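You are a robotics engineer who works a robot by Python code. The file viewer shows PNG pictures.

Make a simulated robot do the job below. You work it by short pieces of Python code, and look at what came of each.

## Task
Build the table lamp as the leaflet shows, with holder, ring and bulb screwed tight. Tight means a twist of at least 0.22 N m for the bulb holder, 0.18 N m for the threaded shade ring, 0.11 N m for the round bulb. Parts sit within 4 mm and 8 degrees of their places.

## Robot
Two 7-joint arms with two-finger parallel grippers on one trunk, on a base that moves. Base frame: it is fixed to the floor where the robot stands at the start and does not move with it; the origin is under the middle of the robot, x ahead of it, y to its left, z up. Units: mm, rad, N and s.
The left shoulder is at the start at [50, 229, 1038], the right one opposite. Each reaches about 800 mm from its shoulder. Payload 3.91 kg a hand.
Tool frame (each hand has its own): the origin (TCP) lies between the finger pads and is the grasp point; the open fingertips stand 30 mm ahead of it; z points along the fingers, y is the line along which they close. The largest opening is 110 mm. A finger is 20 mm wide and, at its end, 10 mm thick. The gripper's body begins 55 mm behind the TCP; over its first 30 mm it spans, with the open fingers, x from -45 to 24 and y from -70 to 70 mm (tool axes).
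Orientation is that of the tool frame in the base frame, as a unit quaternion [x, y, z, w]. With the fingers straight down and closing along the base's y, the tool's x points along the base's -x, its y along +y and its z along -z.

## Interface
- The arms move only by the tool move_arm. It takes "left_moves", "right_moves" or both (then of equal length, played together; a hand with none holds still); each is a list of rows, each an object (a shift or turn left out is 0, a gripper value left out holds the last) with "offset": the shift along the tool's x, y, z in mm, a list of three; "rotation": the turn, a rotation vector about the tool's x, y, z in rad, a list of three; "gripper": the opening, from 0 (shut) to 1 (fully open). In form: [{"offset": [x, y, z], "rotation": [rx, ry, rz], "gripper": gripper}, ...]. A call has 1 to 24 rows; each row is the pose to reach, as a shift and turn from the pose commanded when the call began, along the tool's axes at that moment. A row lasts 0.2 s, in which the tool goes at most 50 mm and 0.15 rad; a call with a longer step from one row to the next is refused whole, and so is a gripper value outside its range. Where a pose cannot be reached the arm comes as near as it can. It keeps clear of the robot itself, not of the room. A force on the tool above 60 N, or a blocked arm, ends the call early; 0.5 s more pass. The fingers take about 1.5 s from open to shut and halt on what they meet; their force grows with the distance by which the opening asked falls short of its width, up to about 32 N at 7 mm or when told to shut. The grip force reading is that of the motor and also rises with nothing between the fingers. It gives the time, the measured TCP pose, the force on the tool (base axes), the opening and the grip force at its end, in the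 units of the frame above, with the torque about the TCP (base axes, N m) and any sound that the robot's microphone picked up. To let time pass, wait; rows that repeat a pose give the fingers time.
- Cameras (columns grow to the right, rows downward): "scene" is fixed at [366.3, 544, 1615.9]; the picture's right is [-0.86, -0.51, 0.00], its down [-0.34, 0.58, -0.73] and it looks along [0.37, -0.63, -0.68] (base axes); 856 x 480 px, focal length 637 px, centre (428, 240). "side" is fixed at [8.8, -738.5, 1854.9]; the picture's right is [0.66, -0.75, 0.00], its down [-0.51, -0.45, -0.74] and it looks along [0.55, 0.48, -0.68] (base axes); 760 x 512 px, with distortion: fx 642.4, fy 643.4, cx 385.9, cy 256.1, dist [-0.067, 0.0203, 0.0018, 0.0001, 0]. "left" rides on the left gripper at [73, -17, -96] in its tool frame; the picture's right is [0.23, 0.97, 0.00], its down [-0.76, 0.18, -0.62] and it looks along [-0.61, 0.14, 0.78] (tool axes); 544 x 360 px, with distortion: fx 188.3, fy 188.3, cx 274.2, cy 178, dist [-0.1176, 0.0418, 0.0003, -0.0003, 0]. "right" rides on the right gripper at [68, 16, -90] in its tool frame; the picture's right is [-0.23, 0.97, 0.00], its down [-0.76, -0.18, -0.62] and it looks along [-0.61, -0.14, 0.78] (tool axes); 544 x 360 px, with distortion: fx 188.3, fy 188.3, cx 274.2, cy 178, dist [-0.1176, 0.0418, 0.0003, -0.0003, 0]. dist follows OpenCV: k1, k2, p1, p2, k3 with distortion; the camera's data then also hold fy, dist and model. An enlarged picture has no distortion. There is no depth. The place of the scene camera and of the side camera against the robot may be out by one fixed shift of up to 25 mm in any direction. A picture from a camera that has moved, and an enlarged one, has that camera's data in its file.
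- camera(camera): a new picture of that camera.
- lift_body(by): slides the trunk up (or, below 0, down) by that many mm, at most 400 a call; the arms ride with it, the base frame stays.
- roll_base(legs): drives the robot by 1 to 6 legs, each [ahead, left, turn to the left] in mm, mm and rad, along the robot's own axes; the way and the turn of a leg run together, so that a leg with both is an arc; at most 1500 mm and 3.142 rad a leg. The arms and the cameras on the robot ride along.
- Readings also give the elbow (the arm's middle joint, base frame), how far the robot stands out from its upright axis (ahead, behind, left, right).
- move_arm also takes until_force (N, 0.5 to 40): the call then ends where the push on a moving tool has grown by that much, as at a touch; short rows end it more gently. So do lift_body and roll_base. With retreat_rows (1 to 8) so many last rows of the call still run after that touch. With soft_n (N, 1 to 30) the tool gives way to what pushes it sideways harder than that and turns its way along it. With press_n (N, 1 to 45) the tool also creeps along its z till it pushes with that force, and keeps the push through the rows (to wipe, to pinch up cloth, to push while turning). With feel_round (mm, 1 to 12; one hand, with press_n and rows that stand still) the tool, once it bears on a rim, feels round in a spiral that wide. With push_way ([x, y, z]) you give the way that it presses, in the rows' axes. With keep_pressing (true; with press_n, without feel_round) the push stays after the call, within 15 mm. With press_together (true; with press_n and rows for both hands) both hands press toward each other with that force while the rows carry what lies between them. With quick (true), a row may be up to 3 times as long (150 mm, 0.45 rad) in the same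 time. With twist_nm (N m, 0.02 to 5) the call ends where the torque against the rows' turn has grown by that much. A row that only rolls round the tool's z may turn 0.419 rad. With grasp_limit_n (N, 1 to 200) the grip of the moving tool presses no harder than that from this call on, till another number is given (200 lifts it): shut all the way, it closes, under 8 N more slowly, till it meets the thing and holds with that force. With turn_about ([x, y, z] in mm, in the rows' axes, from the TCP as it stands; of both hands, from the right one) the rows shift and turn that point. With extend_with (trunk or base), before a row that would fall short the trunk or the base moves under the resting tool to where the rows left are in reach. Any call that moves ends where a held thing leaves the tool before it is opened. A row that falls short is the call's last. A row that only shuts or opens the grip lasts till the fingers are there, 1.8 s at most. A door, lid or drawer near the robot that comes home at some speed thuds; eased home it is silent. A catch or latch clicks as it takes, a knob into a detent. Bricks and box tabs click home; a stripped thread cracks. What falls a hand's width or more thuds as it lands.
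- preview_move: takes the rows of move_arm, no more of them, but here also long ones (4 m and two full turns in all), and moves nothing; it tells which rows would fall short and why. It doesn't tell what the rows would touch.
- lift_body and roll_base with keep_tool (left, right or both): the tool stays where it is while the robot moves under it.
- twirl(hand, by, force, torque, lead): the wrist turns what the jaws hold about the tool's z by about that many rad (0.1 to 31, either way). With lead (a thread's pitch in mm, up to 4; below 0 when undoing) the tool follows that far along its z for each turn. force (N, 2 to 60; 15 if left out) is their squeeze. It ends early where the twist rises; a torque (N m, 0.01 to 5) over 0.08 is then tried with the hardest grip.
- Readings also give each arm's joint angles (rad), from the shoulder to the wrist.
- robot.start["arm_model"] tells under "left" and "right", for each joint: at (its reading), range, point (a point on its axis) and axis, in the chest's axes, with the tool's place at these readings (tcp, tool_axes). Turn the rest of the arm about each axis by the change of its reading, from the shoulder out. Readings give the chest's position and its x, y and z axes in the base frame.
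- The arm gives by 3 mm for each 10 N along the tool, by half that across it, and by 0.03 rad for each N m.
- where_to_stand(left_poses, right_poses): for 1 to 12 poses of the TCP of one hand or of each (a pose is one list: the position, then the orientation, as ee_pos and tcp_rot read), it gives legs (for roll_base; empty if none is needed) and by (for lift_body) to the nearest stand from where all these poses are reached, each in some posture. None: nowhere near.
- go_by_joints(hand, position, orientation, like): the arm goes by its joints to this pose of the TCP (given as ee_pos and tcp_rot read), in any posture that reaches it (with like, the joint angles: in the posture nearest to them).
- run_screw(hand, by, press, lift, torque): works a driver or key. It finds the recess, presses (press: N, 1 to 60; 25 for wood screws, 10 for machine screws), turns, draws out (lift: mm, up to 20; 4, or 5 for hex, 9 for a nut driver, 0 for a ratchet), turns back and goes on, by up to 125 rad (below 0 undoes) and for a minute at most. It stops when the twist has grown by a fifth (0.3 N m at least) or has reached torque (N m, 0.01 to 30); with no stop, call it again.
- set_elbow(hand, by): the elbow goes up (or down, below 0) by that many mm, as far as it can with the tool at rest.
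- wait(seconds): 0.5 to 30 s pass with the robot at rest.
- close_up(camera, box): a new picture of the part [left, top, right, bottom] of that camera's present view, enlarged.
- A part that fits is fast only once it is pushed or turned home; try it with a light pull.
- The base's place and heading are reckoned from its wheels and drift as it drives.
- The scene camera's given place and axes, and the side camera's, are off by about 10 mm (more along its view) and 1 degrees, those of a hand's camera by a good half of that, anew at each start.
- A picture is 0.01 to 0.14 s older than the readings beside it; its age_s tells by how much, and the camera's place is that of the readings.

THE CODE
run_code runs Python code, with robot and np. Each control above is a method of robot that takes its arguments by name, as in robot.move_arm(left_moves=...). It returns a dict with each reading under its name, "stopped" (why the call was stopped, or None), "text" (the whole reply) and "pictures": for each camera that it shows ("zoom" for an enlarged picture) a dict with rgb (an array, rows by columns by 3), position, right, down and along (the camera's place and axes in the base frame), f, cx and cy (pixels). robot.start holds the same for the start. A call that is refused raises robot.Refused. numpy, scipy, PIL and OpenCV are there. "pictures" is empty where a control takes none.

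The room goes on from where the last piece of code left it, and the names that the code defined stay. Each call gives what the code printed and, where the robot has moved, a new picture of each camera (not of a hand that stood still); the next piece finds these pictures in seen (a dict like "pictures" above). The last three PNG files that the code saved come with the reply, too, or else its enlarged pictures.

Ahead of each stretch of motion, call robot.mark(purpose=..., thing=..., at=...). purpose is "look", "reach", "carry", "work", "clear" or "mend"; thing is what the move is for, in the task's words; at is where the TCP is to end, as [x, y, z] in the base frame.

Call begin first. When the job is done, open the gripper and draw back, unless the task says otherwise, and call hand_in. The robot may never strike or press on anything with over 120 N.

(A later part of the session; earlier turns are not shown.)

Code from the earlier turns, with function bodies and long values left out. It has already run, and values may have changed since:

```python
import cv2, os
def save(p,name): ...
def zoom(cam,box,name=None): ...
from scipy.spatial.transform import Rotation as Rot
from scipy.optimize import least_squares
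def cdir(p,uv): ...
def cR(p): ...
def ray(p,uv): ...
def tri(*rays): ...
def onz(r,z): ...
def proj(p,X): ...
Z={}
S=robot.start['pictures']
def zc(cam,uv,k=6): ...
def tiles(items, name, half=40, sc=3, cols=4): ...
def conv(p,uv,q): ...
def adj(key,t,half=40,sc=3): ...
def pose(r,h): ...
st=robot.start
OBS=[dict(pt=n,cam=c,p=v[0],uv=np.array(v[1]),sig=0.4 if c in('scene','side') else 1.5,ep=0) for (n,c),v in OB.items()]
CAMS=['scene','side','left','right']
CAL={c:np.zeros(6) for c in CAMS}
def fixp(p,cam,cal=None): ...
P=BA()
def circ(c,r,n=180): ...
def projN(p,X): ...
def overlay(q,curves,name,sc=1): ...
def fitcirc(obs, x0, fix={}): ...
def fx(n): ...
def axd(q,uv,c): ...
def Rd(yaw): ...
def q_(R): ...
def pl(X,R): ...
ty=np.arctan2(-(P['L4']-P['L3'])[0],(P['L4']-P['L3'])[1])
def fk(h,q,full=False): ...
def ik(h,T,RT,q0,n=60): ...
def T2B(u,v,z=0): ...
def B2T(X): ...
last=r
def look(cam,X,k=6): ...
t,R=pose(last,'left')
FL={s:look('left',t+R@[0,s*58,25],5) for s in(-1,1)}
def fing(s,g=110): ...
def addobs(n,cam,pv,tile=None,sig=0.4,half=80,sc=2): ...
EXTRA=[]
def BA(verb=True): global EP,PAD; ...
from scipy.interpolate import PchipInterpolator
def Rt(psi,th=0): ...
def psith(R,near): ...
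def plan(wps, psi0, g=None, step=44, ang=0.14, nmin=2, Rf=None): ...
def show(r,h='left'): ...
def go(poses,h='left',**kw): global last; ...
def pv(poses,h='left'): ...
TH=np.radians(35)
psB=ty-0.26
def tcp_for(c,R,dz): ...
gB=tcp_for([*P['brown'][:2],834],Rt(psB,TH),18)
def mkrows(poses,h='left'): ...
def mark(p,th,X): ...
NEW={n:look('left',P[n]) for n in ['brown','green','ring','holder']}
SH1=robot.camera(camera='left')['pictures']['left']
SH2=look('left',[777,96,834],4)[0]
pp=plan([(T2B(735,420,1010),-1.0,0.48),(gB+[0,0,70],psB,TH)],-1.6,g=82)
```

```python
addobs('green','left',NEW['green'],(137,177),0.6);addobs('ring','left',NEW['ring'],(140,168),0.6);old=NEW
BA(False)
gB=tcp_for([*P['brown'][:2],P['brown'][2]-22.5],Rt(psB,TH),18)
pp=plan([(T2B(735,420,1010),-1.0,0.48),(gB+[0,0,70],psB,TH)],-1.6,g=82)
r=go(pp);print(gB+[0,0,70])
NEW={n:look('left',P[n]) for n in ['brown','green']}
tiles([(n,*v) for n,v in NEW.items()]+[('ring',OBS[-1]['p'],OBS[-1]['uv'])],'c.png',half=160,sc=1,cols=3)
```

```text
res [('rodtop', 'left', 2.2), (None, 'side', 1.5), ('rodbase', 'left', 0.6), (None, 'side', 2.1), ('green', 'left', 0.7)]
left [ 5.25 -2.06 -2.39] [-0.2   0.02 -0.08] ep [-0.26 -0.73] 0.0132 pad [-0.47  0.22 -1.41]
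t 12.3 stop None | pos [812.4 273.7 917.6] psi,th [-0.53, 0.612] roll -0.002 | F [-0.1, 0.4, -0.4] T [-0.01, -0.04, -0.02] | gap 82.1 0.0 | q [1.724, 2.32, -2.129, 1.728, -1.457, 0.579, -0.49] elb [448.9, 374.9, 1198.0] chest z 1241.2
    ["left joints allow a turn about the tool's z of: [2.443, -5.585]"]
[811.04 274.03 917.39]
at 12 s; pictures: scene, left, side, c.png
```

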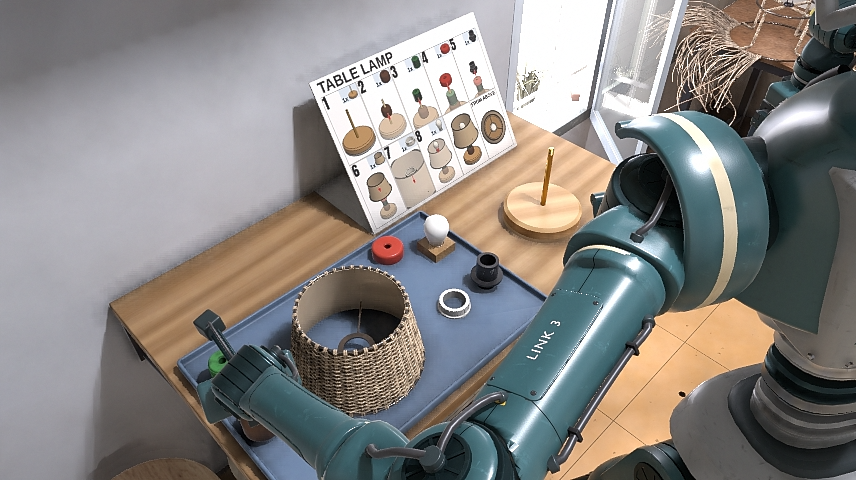

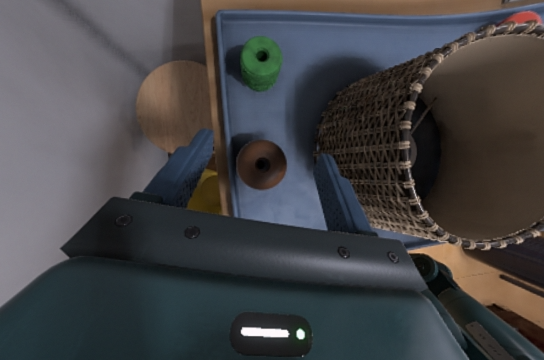

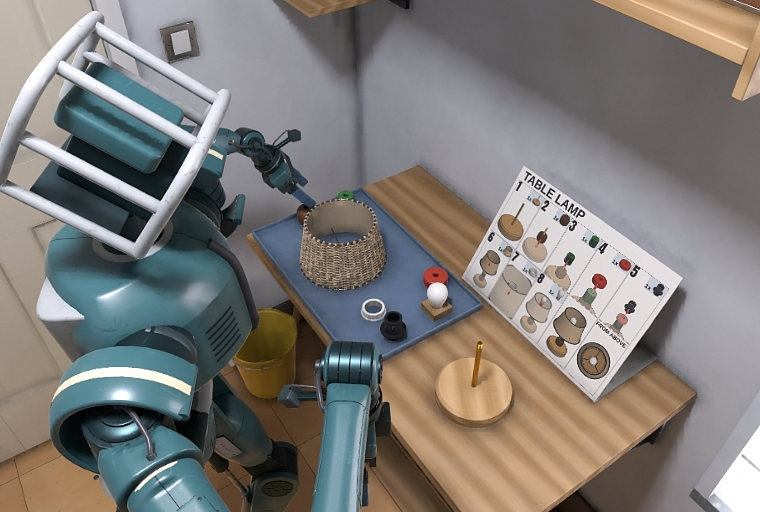

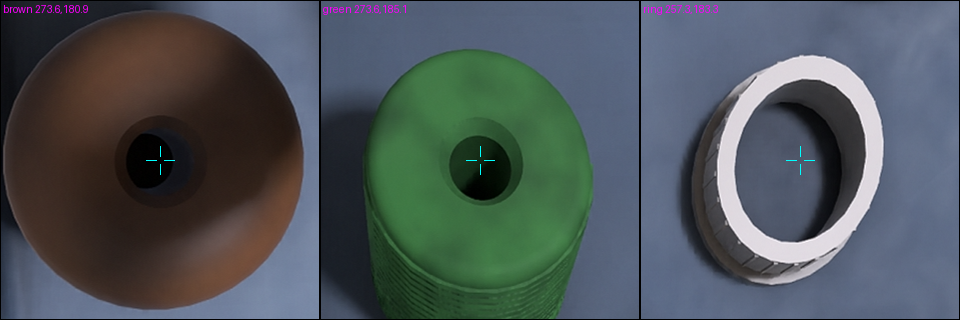

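```python
addobs('brown','left',NEW['brown'],(161,161.5),0.4,160,1);addobs('green','left',NEW['green'],(161.5,161.5),0.4,160,1)
BA()
F={k:fixp(v,{'s':'scene','d':'side','l':'left','r':'right'}[k[0].lower()]) for k,v in Z.items()}
q=fixp(zoom('left',[170,0,400,230]),'left')
for z in (814,818,822,826):
    print(z,[B2T(onz(ray(F['sC'],u),z)) for u in [(132,118),(300,343)]],[B2T(onz(ray(F['dB'],u),z)) for u in [(12,219),(470,36)]])
overlay(q,[np.array([T2B(u,v,820) for u in range(680,930,2)]) for v in (505,515,525)],'a.png',2)
print(B2T(P['brown']))
```

```text
res [('rodtop', 'left', 2.2), (None, 'side', 1.5), ('rodbase', 'left', 0.6), (None, 'side', 2.2), ('green', 'left', 0.8)]
left [ 5.22 -2.19 -2.18] [-0.2   0.03 -0.08] ep [-0.14 -0.83] 0.0131 pad [-0.47  0.21 -1.18]
blk1 [ 780.73 -143.2   826.56] [0.51 0.49 1.24]
blk2 [ 768.31 -191.04  826.63] [0.54 0.5  1.24]
brown [819.79 268.69 855.08] [0.56 0.42 1.33]
bulb [ 798.55 -173.44  863.66] [0.7  0.66 1.39]
green [924.37 231.9  852.55] [0.63 0.47 1.4 ]
holder [ 681.48 -148.21  862.73] [0.48 0.45 1.1 ]
red [ 866.85 -115.65  830.57] [0.57 0.55 1.41]
ring [701.91 -71.48 823.62] [0.37 0.39 1.11]
rodbase [ 673.96 -366.23  832.21] [0.62 0.55 1.26]
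rodtop [ 673.94 -366.26  963.45] [0.61 0.55 1.08]
814 [array([903.04, 509.15, 814.  ]), array([776.4 , 512.11, 814.  ])] [array([583.66, 509.02, 814.  ]), array([905.57, 512.48, 814.  ])]
818 [array([899.62, 509.75, 818.  ]), array([773.6 , 512.69, 818.  ])] [array([582.23, 504.41, 818.  ]), array([902.93, 507.86, 818.  ])]
822 [array([896.2 , 510.35, 822.  ]), array([770.81, 513.28, 822.  ])] [array([580.8 , 499.81, 822.  ]), array([900.28, 503.24, 822.  ])]
826 [array([892.78, 510.95, 826.  ]), array([768.01, 513.86, 826.  ])] [array([579.36, 495.2 , 826.  ]), array([897.64, 498.62, 826.  ])]
[721.06 473.64 855.08]
at 12 s; pictures: a.png
```

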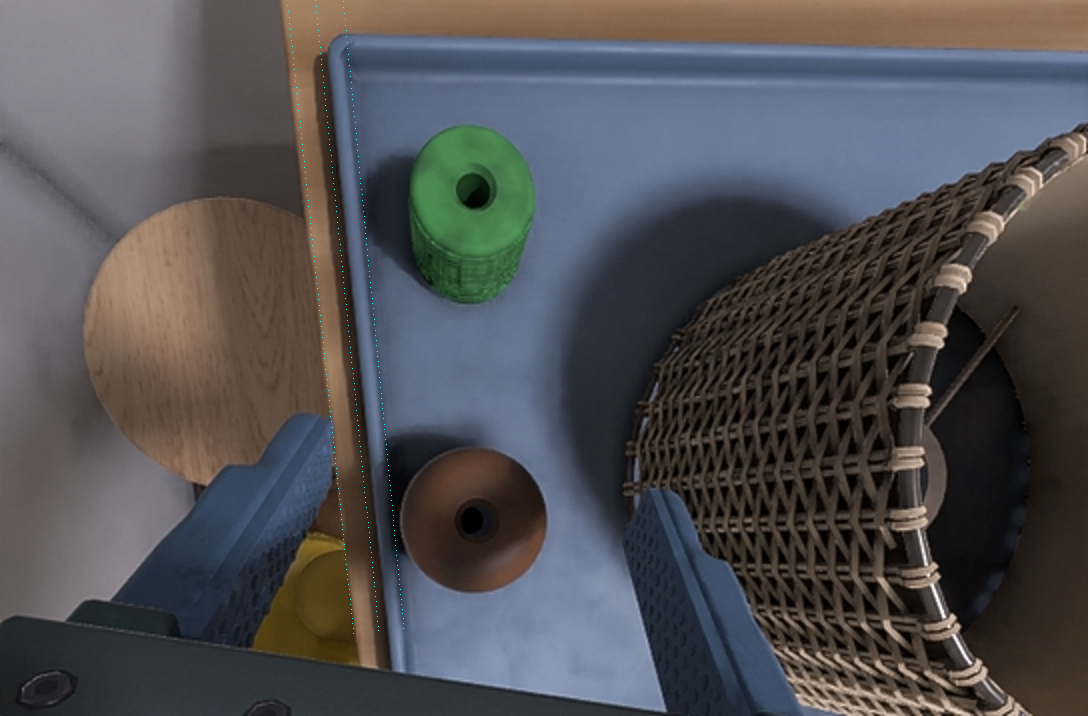

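```python
ZT=806.0
gB=tcp_for([*P['brown'][:2],837.5],Rt(psB,TH),18)
mark('reach','brown bead',gB)
pp=plan([(gB,psB,TH)],psB,g=70,step=22)
r=go(pp+[(gB,Rt(psB,TH),0)]);print(gB)
GR=pose(last,'left')
NEW={'brown':look('left',P['brown'])}
tiles([(n,*v) for n,v in NEW.items()],'c.png',half=160,sc=2,cols=1)
```

```text
t 14.4 stop None | pos [810.  272.9 853.5] psi,th [-0.524, 0.612] roll -0.0001 | F [0.1, 0.7, 0.1] T [0.01, -0.01, -0.01] | gap 51.2 32.1 | q [1.878, 2.286, -2.358, 1.607, -1.459, 0.471, -0.564] elb [464.8, 365.7, 1165.2] chest z 1237.9
    ["left joints allow a turn about the tool's z of: [2.443, -5.585]"]
[810.86 273.86 852.24]
at 14 s; pictures: scene, left, side, c.png
```

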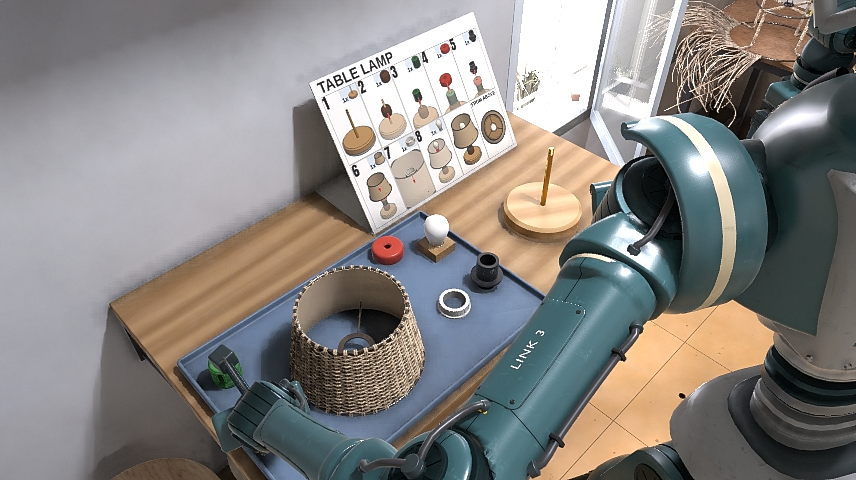

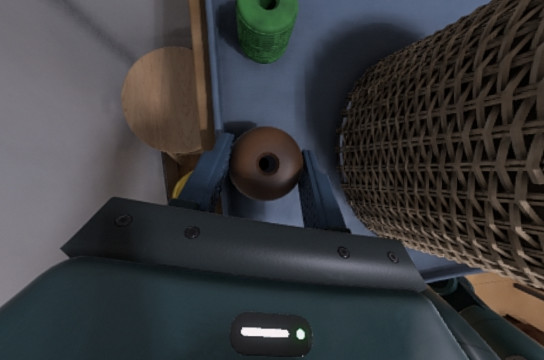

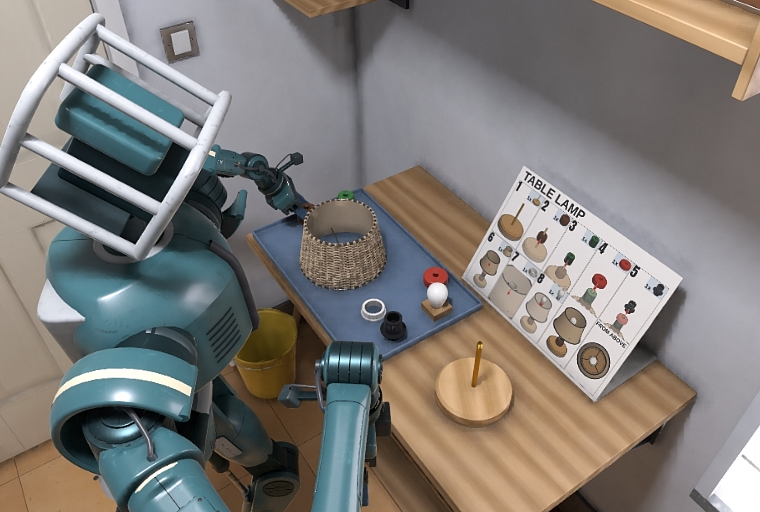

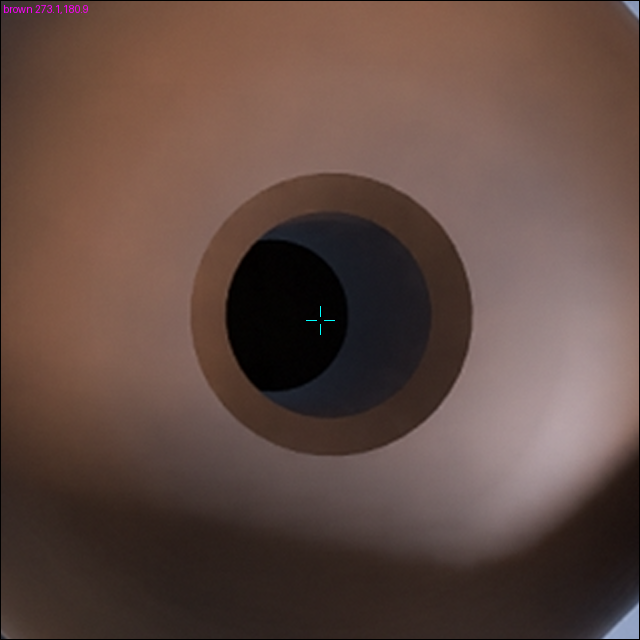

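```python
def tuv(pv_,tile,half=160,sc=2): return np.array(pv_[1])+(np.array(tile)-half*sc)/sc
def hit(pv_,tile,z,cam='left',half=160,sc=2): return onz(ray(fixp(pv_[0],cam),tuv(pv_,tile,half,sc)),z)
top=hit(NEW['brown'],(331.5,314),P['brown'][2]);bot=hit(NEW['brown'],(271,315),ZT+2);print(top,bot)
t,R=GR;HT=R.T@(top-t);HB=R.T@(np.r_[bot[:2],ZT]-t);print(HT,HB)
psR=ty-1.05
tg=P['rodtop']+[0,0,10]-Rt(psR,TH)@HB
pp=plan([(t+[0,0,95],psB,TH),(T2B(745,380,1025),psB-.15,TH),(T2B(780,100,1045),psB-.55,TH),(tg+T2B(12,45,14),psR+.02,TH),(tg,psR,TH)],psB,step=47)
pv(pp)
```

```text
[819.9  267.98 855.08] [819.77 267.95 808.  ]
[ 9.94 -0.69  5.05] [-18.34  -0.6   45.16]
18 every row is in reach
at 14 s; pictures: scene, side
```

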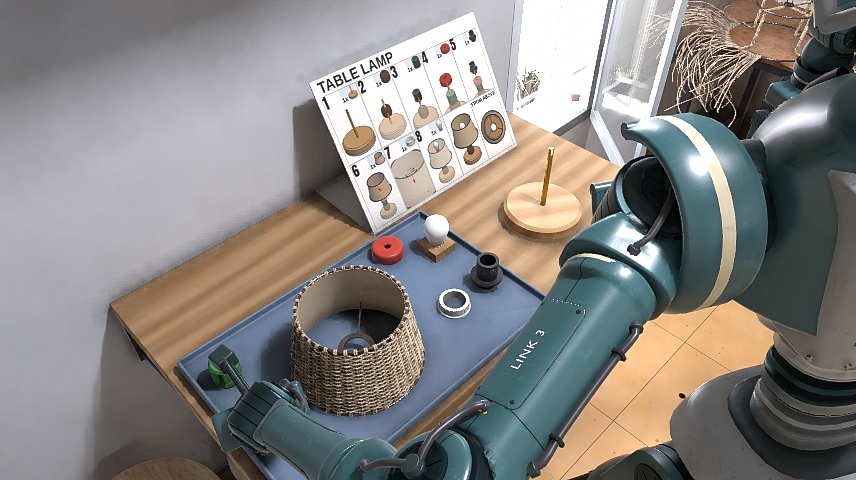

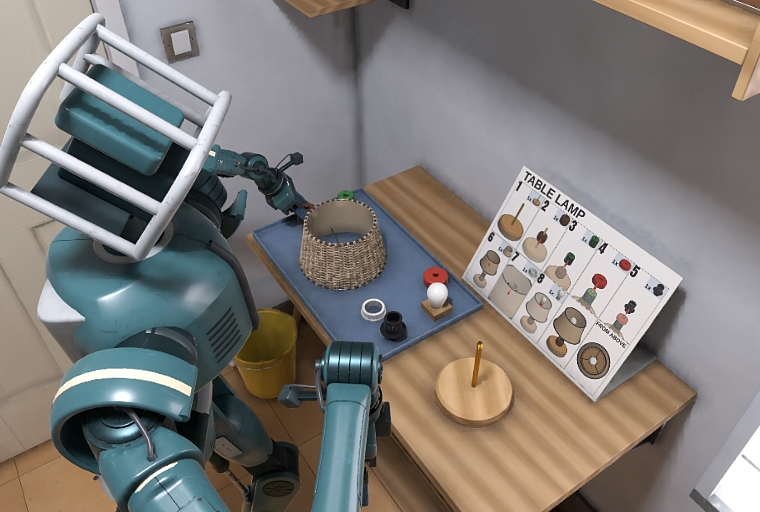

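```python
mark('carry','brown bead',P['rodbase']-Rt(psR,TH)@HB)
r=go(pp);print(tg)
t,R=pose(last,'left');print('bottom',t+R@HB,'rod',P['rodtop'])
NEW={'top':look('left',t+R@HT),'rod':look('left',P['rodtop']),'stop':look('side',t+R@HT),'rtop':look('right',t+R@HB)}
tiles([(n,*v) for n,v in NEW.items()],'c.png',half=120,sc=2,cols=2)
```

```text
t 18.6 stop None | pos [ 668.5 -355.2 1022.7] psi,th [-1.318, 0.61] roll 0.0007 | F [0.7, -0.3, -0.2] T [-0.02, 0.02, 0.0] | gap 51.2 31.7 | q [1.506, 0.717, -1.677, 1.881, -2.082, 0.969, 0.777] elb [732.6, 34.5, 1220.2] chest z 1236.4
    ["left joints allow a turn about the tool's z of: [4.189, -3.142]"]
[ 670.6  -355.89 1020.97]
bottom [ 671.75 -365.53  975.17] rod [ 673.94 -366.26  963.45]
at 19 s; pictures: scene, left, side, c.png
```

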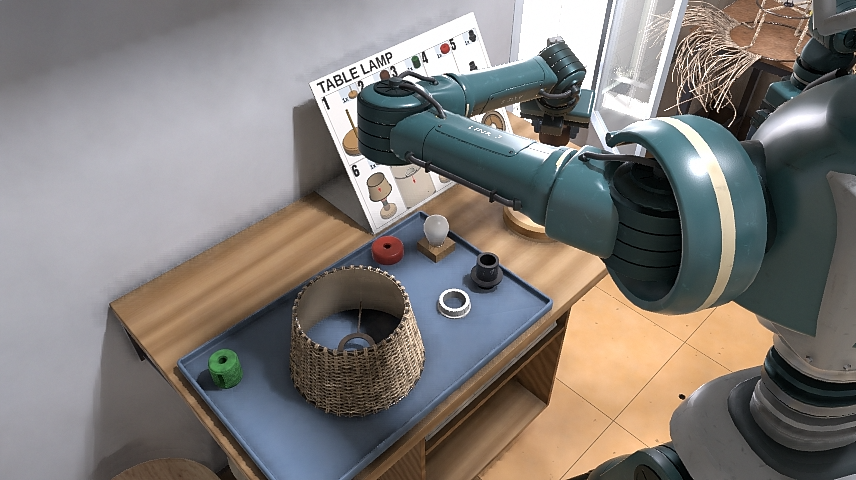

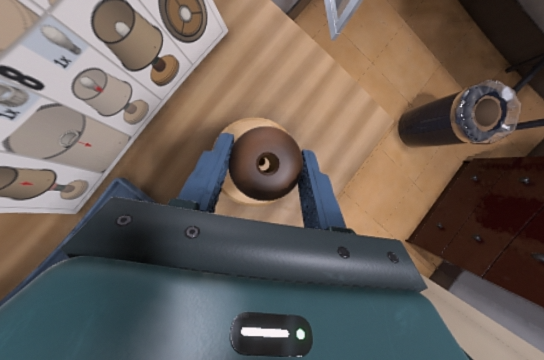

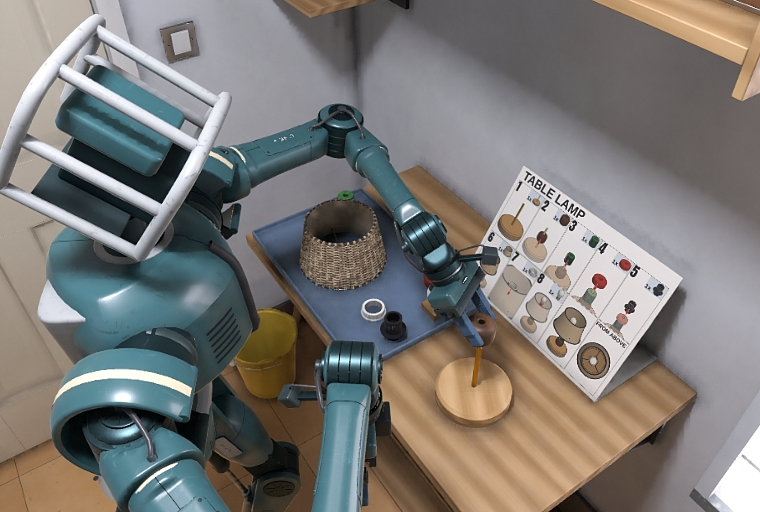

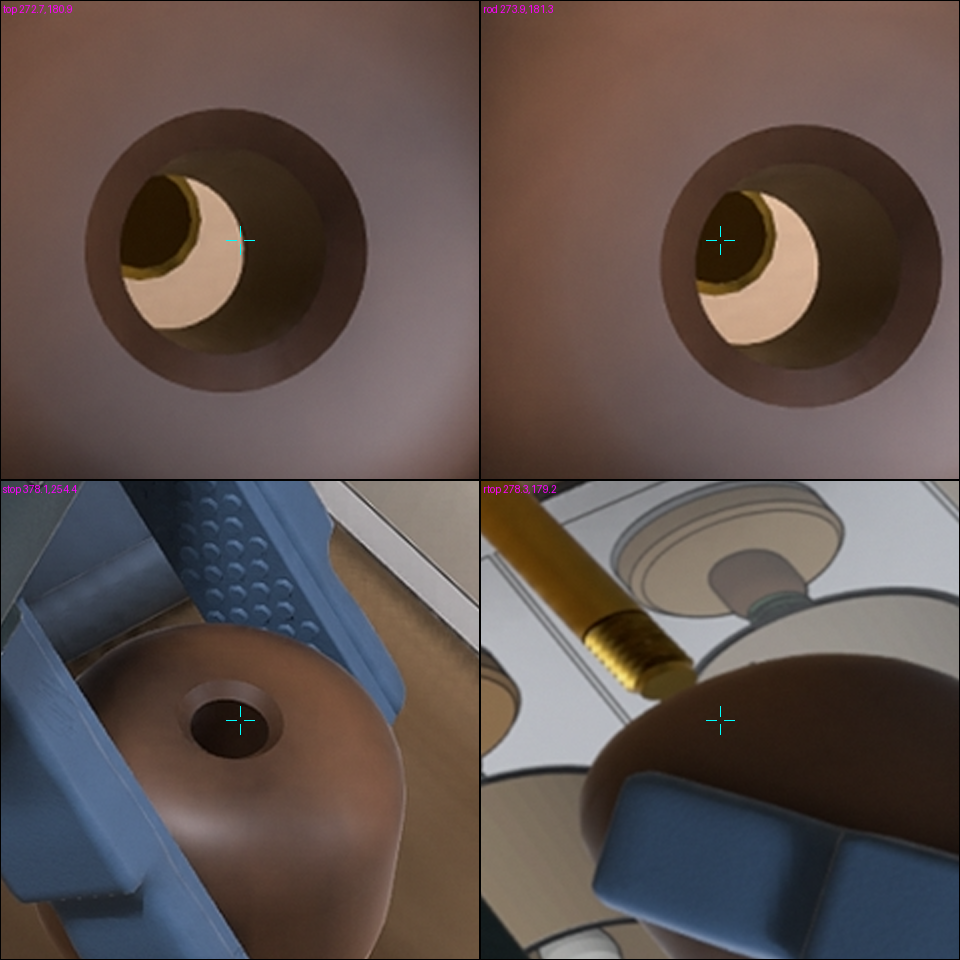

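```python
rod=hit(NEW['top'],(138,218),P['rodtop'][2],half=120);bot=hit(NEW['top'],(166,252),(t+R@HB)[2]+2,half=120);top=hit(NEW['top'],(226,250),(t+R@HT)[2],half=120)
print(rod,bot,top,t+R@HT)
for p in (NEW['top'][0],last['pictures']['left'],seen['left']): print(R.T@(p['position']-t),(R.T@cR(p)).round(4).tolist())
print(hit(NEW['stop'],(231,239),(t+R@HT)[2],'side',120))
c=robot.camera(camera='left');print(c['text'])
```

```text
[ 674.62 -366.48  963.45] [ 672.27 -364.59  977.17] [ 672.4  -364.9  1024.25] [ 671.93 -365.71 1024.25]
Traceback (most recent call last):
  File "code24", line 4, in <module>
    for p in (NEW['top'][0],last['pictures']['left'],seen['left']): print(R.T@(p['position']-t),(R.T@cR(p)).round(4).tolist())
                            ~~~~~~~~~~~~~~~~^^^^^^^^
KeyError: 'left'
at 19 s; pictures: none, as the robot has not moved
```

```python
print(last['pictures'].keys())
for p in (NEW['top'][0],seen['left']): print(R.T@(p['position']-t),(R.T@cR(p)).round(4).tolist())
t0,R0=pose(st,'left');p=S['left'];print(R0.T@(p['position']-t0),(R0.T@cR(p)).round(4).tolist())
print(hit(NEW['stop'],(231,239),(t+R@HT)[2],'side',120))
c=robot.camera(camera='left');print(c['text'],c.keys())
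print(last['left_tcp_rot'])
```

```text
dict_keys([])
[ 73.44 -17.32 -95.7 ] [[0.224, -0.7626, -0.6069], [0.9746, 0.1753, 0.1396], [-0.0001, -0.6229, 0.7824]]
[ 73.44 -17.32 -95.7 ] [[0.224, -0.7626, -0.6069], [0.9746, 0.1753, 0.1396], [-0.0001, -0.6229, 0.7824]]
[ 73.03 -17.95 -95.65] [[0.2275, -0.7611, -0.6075], [0.9738, 0.1773, 0.1425], [-0.0007, -0.6239, 0.7815]]
[ 671.22 -364.67 1024.25]
taken dict_keys(['stopped', 'text', 'taken', 'pictures'])
[0.754, -0.584, 0.237, 0.184]
at 19 s; pictures: none, as the robot has not moved
```

```python
def rel(ds,g=None):
    t,R=pose(last,'left');return [(t+np.array(d,float),R,g) for d in ds]
d=(rod-bot)*[1,1,0]
r=go(rel([d+[0,0,-z] for z in (5,12,25,50,75,100,125,138,141,143,145,147)]),until_force=4)
t,R=pose(last,'left');print('bottom',t+R@HB)
NEW={'s':look('side',t+R@HB),'rod':look('left',P['rodtop'],3)}
tiles([(n,*v) for n,v in NEW.items()],'c.png',half=240,sc=1,cols=2)
```

```text
t 25.4 stop stopped in row 12 (left hand): the force on the tool changed by as much as was asked; the commanded pose now lies on the row's line, as far along as the tool got | pos [ 672.1 -356.9  879.6] psi,th [-1.318, 0.61] roll 0.0007 | F [0.0, -0.2, 0.9] T [0.03, 0.01, 0.01] | gap 51.2 31.6 | q [1.234, 0.63, -1.77, 1.67, -2.381, 0.742, 0.857] elb [720.5, 18.7, 1145.0] chest z 1237.0
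    ["left joints allow a turn about the tool's z of: [4.712, -3.142]", "stopped in row 12 (left hand): the force on the tool changed by as much as was asked; the commanded pose now lies on the row's line, as far along as the tool got"]
bottom [ 675.35 -367.23  832.07]
at 25 s; pictures: scene, left, side, c.png
```

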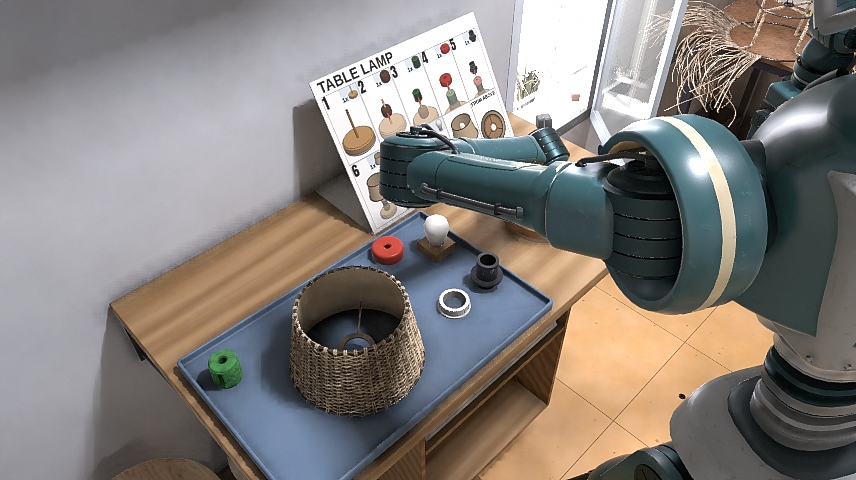

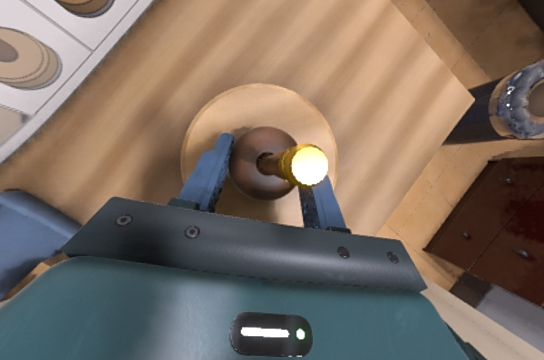

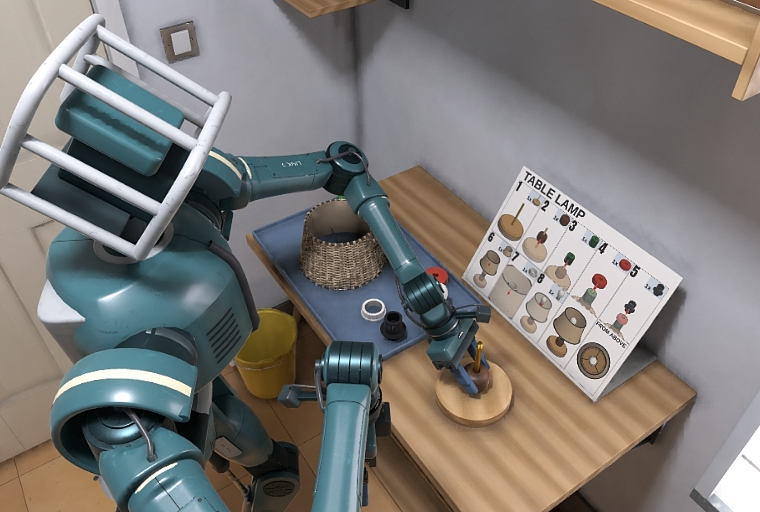

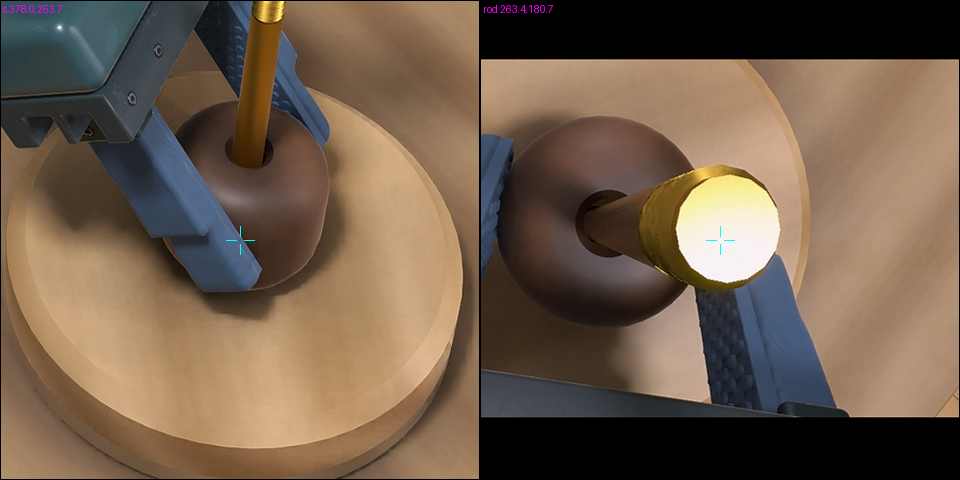

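```python
addobs('rodtop','left',NEW['rod'],(248,228),0.4,240,1);BA(False);print(P['rodtop'],P['green'])
t,R=pose(last,'left');hd_=np.array([np.cos(psR),np.sin(psR),0])
psG=-0.8;gG=np.r_[P['green'][:2],P['green'][2]+2]
mark('clear','brown bead',t-45*hd_+[0,0,65])
r=go([(t,R,68)])
mark('reach','green bead',gG)
pp=plan([(t-40*hd_+[0,0,65],psR,TH),(T2B(760,60,1020),-1.15,0.35),(T2B(810,370,1005),-0.9,0.08),(gG+[0,0,100],psG,0),(gG+[0,0,55],psG,0)],psR,step=47)
txt=robot.preview_move(left_moves=mkrows(pp))['text'];print(len(pp),txt)
if 'every row' in txt:
    r=go(pp)
    NEW={'green':look('left',P['green']),'rod':look('side',P['rodtop']),'rods':look('scene',P['rodtop'])}
    tiles([(n,*v) for n,v in NEW.items()],'c.png',half=80,sc=2,cols=3)
```

```text
res [('rodtop', 'left', 2.3), (None, 'side', 1.5), (None, 'side', 2.3), ('green', 'left', 0.9)]
left [ 5.25 -1.6  -2.17] [-0.11  0.01 -0.08] ep [-0.48 -0.93] 0.0134 pad [-0.51  0.01 -1.88]
[ 673.75 -366.57  963.66] [924.3  232.02 852.53]
t 26.0 stop None | pos [ 672.2 -356.9  879.6] psi,th [-1.318, 0.61] roll 0.0007 | F [0.1, 0.3, 0.5] T [-0.02, 0.02, -0.01] | gap 68.2 0.1 | q [1.234, 0.63, -1.77, 1.67, -2.382, 0.742, 0.857] elb [720.5, 18.7, 1145.0] chest z 1237.0
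    ['left_mean force: [0.02, 0.25, 0.13]', 'right_mean force: [0.28, 0.12, 0.14]', "left joints allow a turn about the tool's z of: [4.712, -3.142]"]
18 every row is in reach
t 30.2 stop None | pos [923.1 232.6 910.4] psi,th [-0.801, -0.003] roll -0.0011 | F [1.3, -0.5, 1.2] T [-0.01, -0.01, 0.01] | gap 68.2 0.0 | q [1.37, 1.557, -1.885, 1.086, -1.319, 1.119, -0.559] elb [653.6, 278.7, 1224.2] chest z 1236.6
    ["left joints allow a turn about the tool's z of: [2.443, -3.491]"]
at 30 s; pictures: scene, left, side, c.png
```

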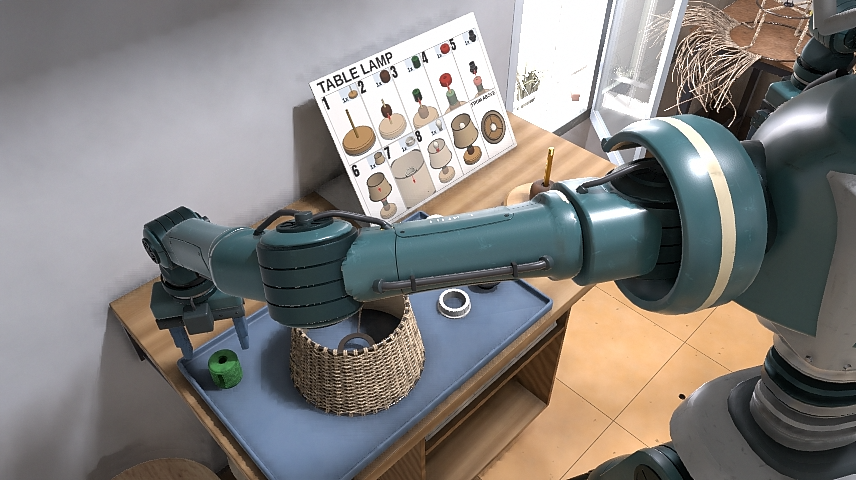

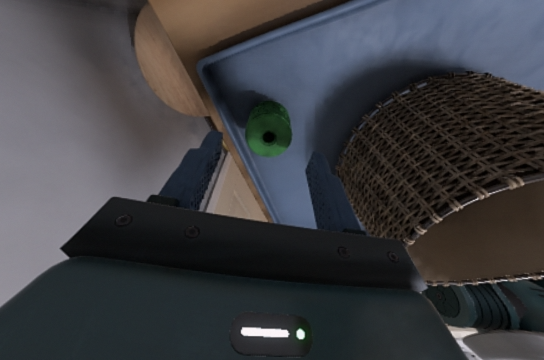

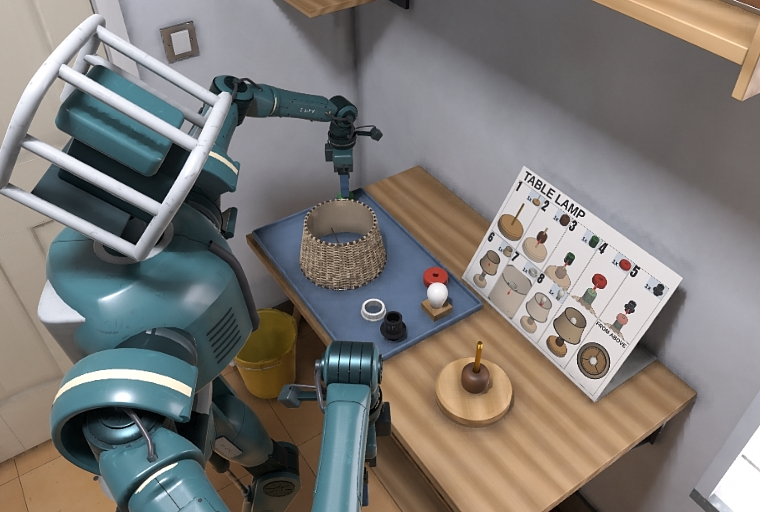

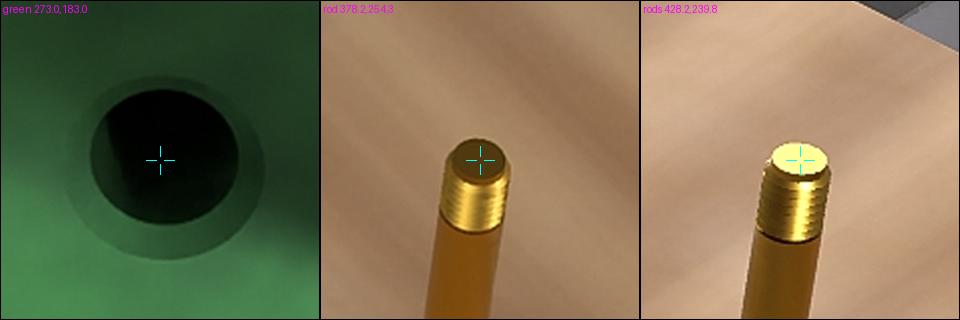

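```python
addobs('green','left',NEW['green'],(166,167),0.4);BA(False);print(P['rodtop'],P['green'])
def pose(r,h):
    t,R=np.array(r[h+'_ee_pos'],float),Rot.from_quat(r[h+'_tcp_rot']).as_matrix();return t,R
gG=np.r_[P['green'][:2],P['green'][2]+1]
r=go(plan([(gG,psG,0)],psG,step=24)+[(gG,Rt(psG),0)]);print(gG)
GR=pose(last,'left')
NEW={'top':look('left',P['green'])}
tiles([(n,*v) for n,v in NEW.items()],'c.png',half=120,sc=2,cols=1)
```

```text
res [('rodtop', 'left', 2.4), (None, 'side', 1.5), (None, 'side', 2.2), ('green', 'left', 0.9)]
left [ 5.18 -1.57 -2.34] [-0.13  0.03 -0.09] ep [-0.41 -1.05] 0.0134 pad [-0.51  0.04 -1.99]
[ 673.8  -366.49  963.85] [923.94 231.98 853.1 ]
t 32.6 stop None | pos [923.9 231.1 852.8] psi,th [-0.797, 0.006] roll -0.0005 | F [-0.4, -0.1, 0.2] T [0.03, -0.02, 0.0] | gap 41.2 31.8 | q [1.208, 1.438, -1.95, 0.951, -1.121, 0.953, -0.653] elb [676.0, 255.1, 1205.5] chest z 1236.6
    ["left joints allow a turn about the tool's z of: [2.269, -3.665]"]
[923.94 231.98 854.1 ]
at 33 s; pictures: scene, left, side, c.png
```

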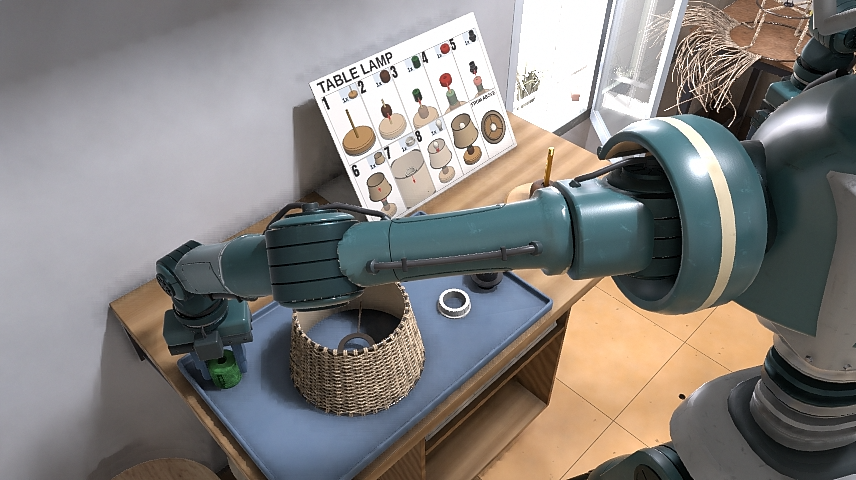

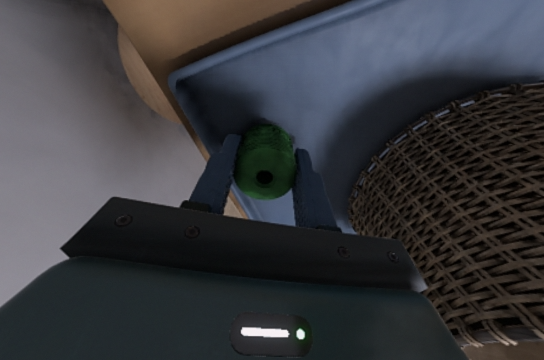

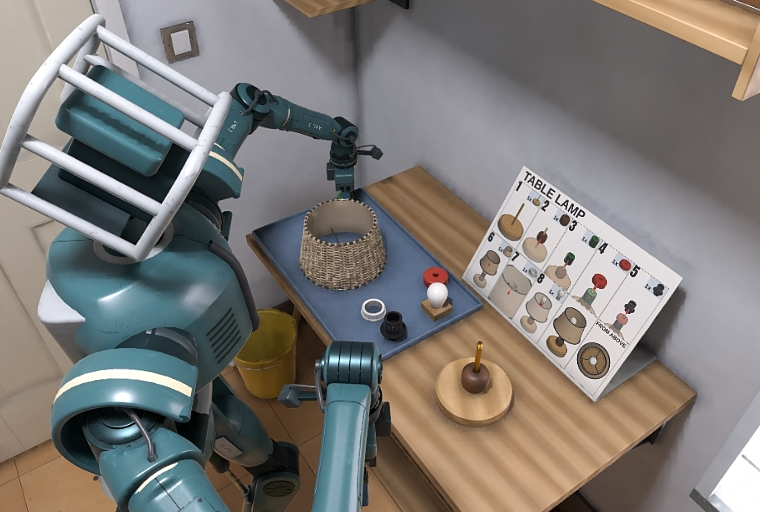

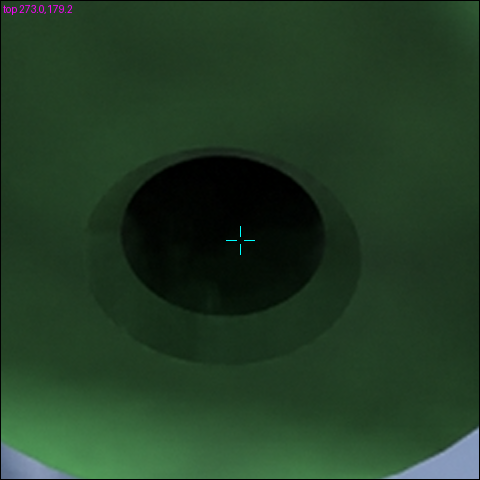

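```python
MT=[]
def addmount(r,p):
    t,R=np.array(r['left_ee_pos'],float),Rot.from_quat(r['left_tcp_rot']).as_matrix();MT.append((R.T@(p['position']-t),R.T@cR(p)))
addmount(st,S['left']);addmount(last,seen['left'])
MT.append((np.array([73.44,-17.32,-95.7]),np.array([[0.224,-0.7626,-0.6069],[0.9746,0.1753,0.1396],[-0.0001,-0.6229,0.7824]])))
o=[o for o in OBS if 'pad' in o][0];MT.append((o['pad'][1].T@(o['p']['position']-o['pad'][0]),o['pad'][1].T@cR(o['p'])))
print([m[0] for m in MT]);MP=np.mean([m[0] for m in MT],0);print(np.mean([m[1] for m in MT],0).round(4).tolist())
a_=np.arcsin(0.2272);b_=np.arcsin(0.6229)
rr=np.array([np.sin(a_),np.cos(a_),0]);al=np.array([-np.cos(a_)*np.sin(b_),np.sin(a_)*np.sin(b_),np.cos(b_)]);MR=np.c_[rr,np.cross(al,rr),al];print(MR.round(4).tolist())
def pose(r,h):
    t,R=np.array(r[h+'_ee_pos'],float),Rot.from_quat(r[h+'_tcp_rot']).as_matrix()
    if h=='left' and r is last:
        if '_cam' not in r: r['_cam']=robot.camera(camera='left')['pictures']['left']
        p=r['_cam'];R2=Rot.from_matrix(cR(p)@MR.T).as_matrix();t2=p['position']-R2@MP
        if np.linalg.norm(t2-t)>2: print('pose differs',t2-t)
        return (t+t2)/2,R2
    return t,R
t,R=pose(last,'left');GR=(t,R)
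top=hit(NEW['top'],(223,252),P['green'][2],half=120);HT=R.T@(top-t);HB=R.T@(np.r_[top[:2],ZT]-t);print(t,psith(R,0),R[2,1],top,HT,HB)
tg=P['rodtop']+[0,0,10]-R@HB;thG=psith(R,0)[1]
pp=plan([(t+[0,0,90],psG,thG),(T2B(815,370,1020),psG,thG),(T2B(785,100,1045),psG,thG),(tg+T2B(8,45,14),psG,thG),(tg,psG,thG)],psG,step=47)
txt=robot.preview_move(left_moves=mkrows(pp))['text'];print(len(pp),txt)
if 'every row' in txt:
    mark('carry','green bead',P['rodbase']+[0,0,49]-R@HB)
    r=go(pp);t,R=pose(last,'left');print('bottom',t+R@HB,'top',t+R@HT,'rod',P['rodtop'])
    NEW={'top':look('left',t+R@HT),'rod':look('left',P['rodbase']+[0,0,49]),'stop':look('side',t+R@HT),'rtop':look('right',t+R@HB)}
    tiles([(n,*v) for n,v in NEW.items()],'c.png',half=120,sc=2,cols=2)
```

```text
[array([ 73.03, -17.95, -95.65]), array([ 72.04, -17.61, -95.84]), array([ 73.44, -17.32, -95.7 ]), array([ 70.81, -16.16, -96.2 ])]
[[0.2265, -0.7614, -0.6075], [0.974, 0.1769, 0.1414], [-0.0002, -0.6237, 0.7817]]
[[0.2272, -0.7618, -0.6066], [0.9738, 0.1777, 0.1415], [0.0, -0.6229, 0.7823]]
[923.86 231.39 852.87] (np.float64(-0.798548563106799), np.float64(0.004671754235370541)) 0.0009832798428062938 [923.76 233.25 853.1 ] [-1.4  -1.22 -0.24] [-1.62 -1.27 46.86]
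18 every row is in reach
t 36.7 stop None | pos [ 675.48 -369.28 1021.82] psi,th [-0.797, 0.007] roll 0.0007 | F [-0.5, -0.5, -1.1] T [0.0, 0.02, 0.0] | gap 40.9 31.1 | q [1.578, 0.37, -1.665, 1.33, -1.546, 1.478, 0.93] elb [700.0, -69.4, 1236.6] chest z 1237.4
    ["left joints allow a turn about the tool's z of: [3.84, -2.094]"]
bottom [ 675.47 -367.5   974.95] top [ 675.38 -367.42 1022.05] rod [ 673.8  -366.49  963.85]
at 37 s; pictures: scene, left, side, c.png
```

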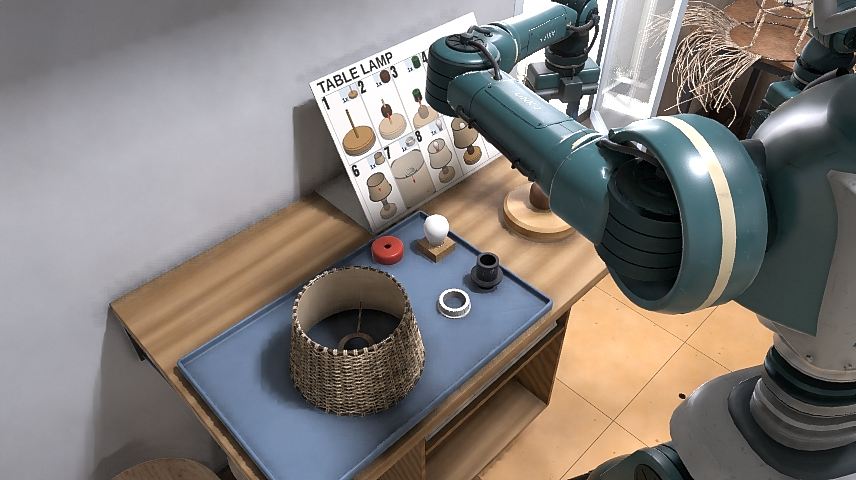

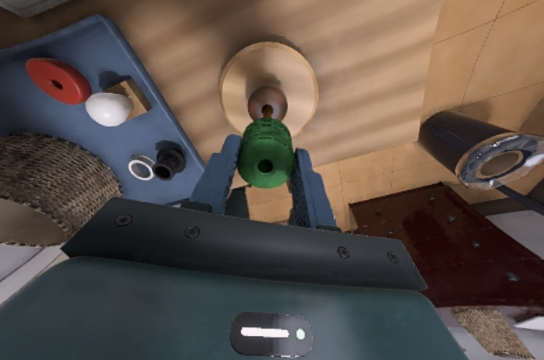

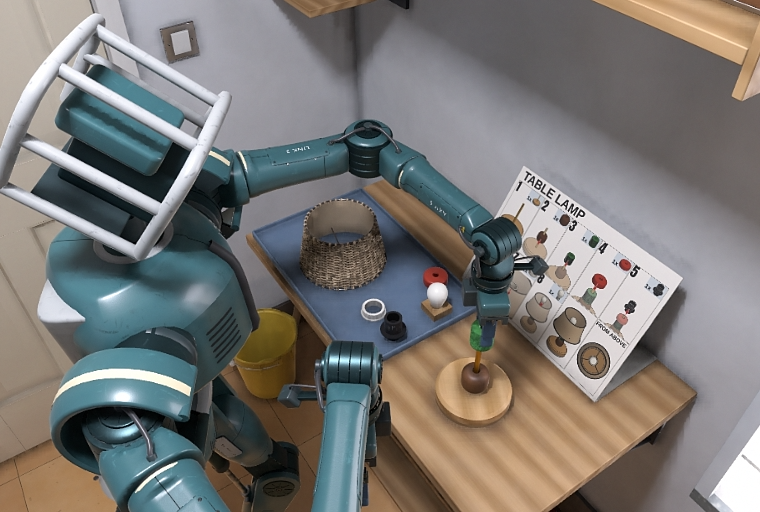

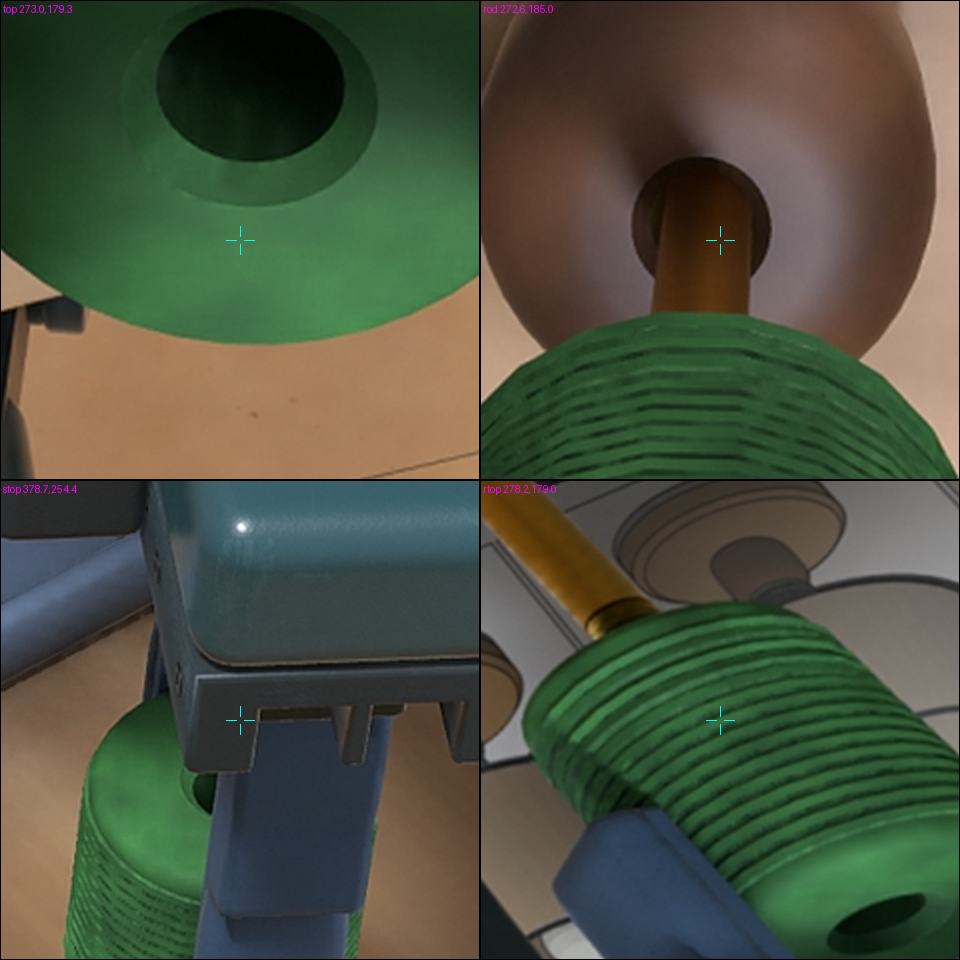

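```python
ql=fixp(look('left',t+[0,0,-30],3)[0],'left');qs=fixp(look('side',t+[0,0,-50],7)[0],'side');qr=fixp(look('right',t+[0,0,-40],6)[0],'right')
top,e=tri(ray(fixp(NEW['top'][0],'left'),tuv(NEW['top'],(250,100),120)),ray(fixp(NEW['rtop'][0],'right'),tuv(NEW['rtop'],(406,445),120)));print(top,e)
cs=[circ(top,7.5,40),circ(top-[0,0,3],21.8),circ(top-[0,0,44],21.8),circ(P['rodtop']-[0,0,12],5,30),circ(P['rodbase']+[0,0,49],7.5,40)]
overlay(ql,cs,'a.png',2);overlay(qs,cs,'b.png',1);overlay(qr,cs,'c.png',2)
```

```text
[ 676.21 -369.5  1010.2 ] [1.2, 1.2]
at 37 s; pictures: a.png, b.png, c.png
```

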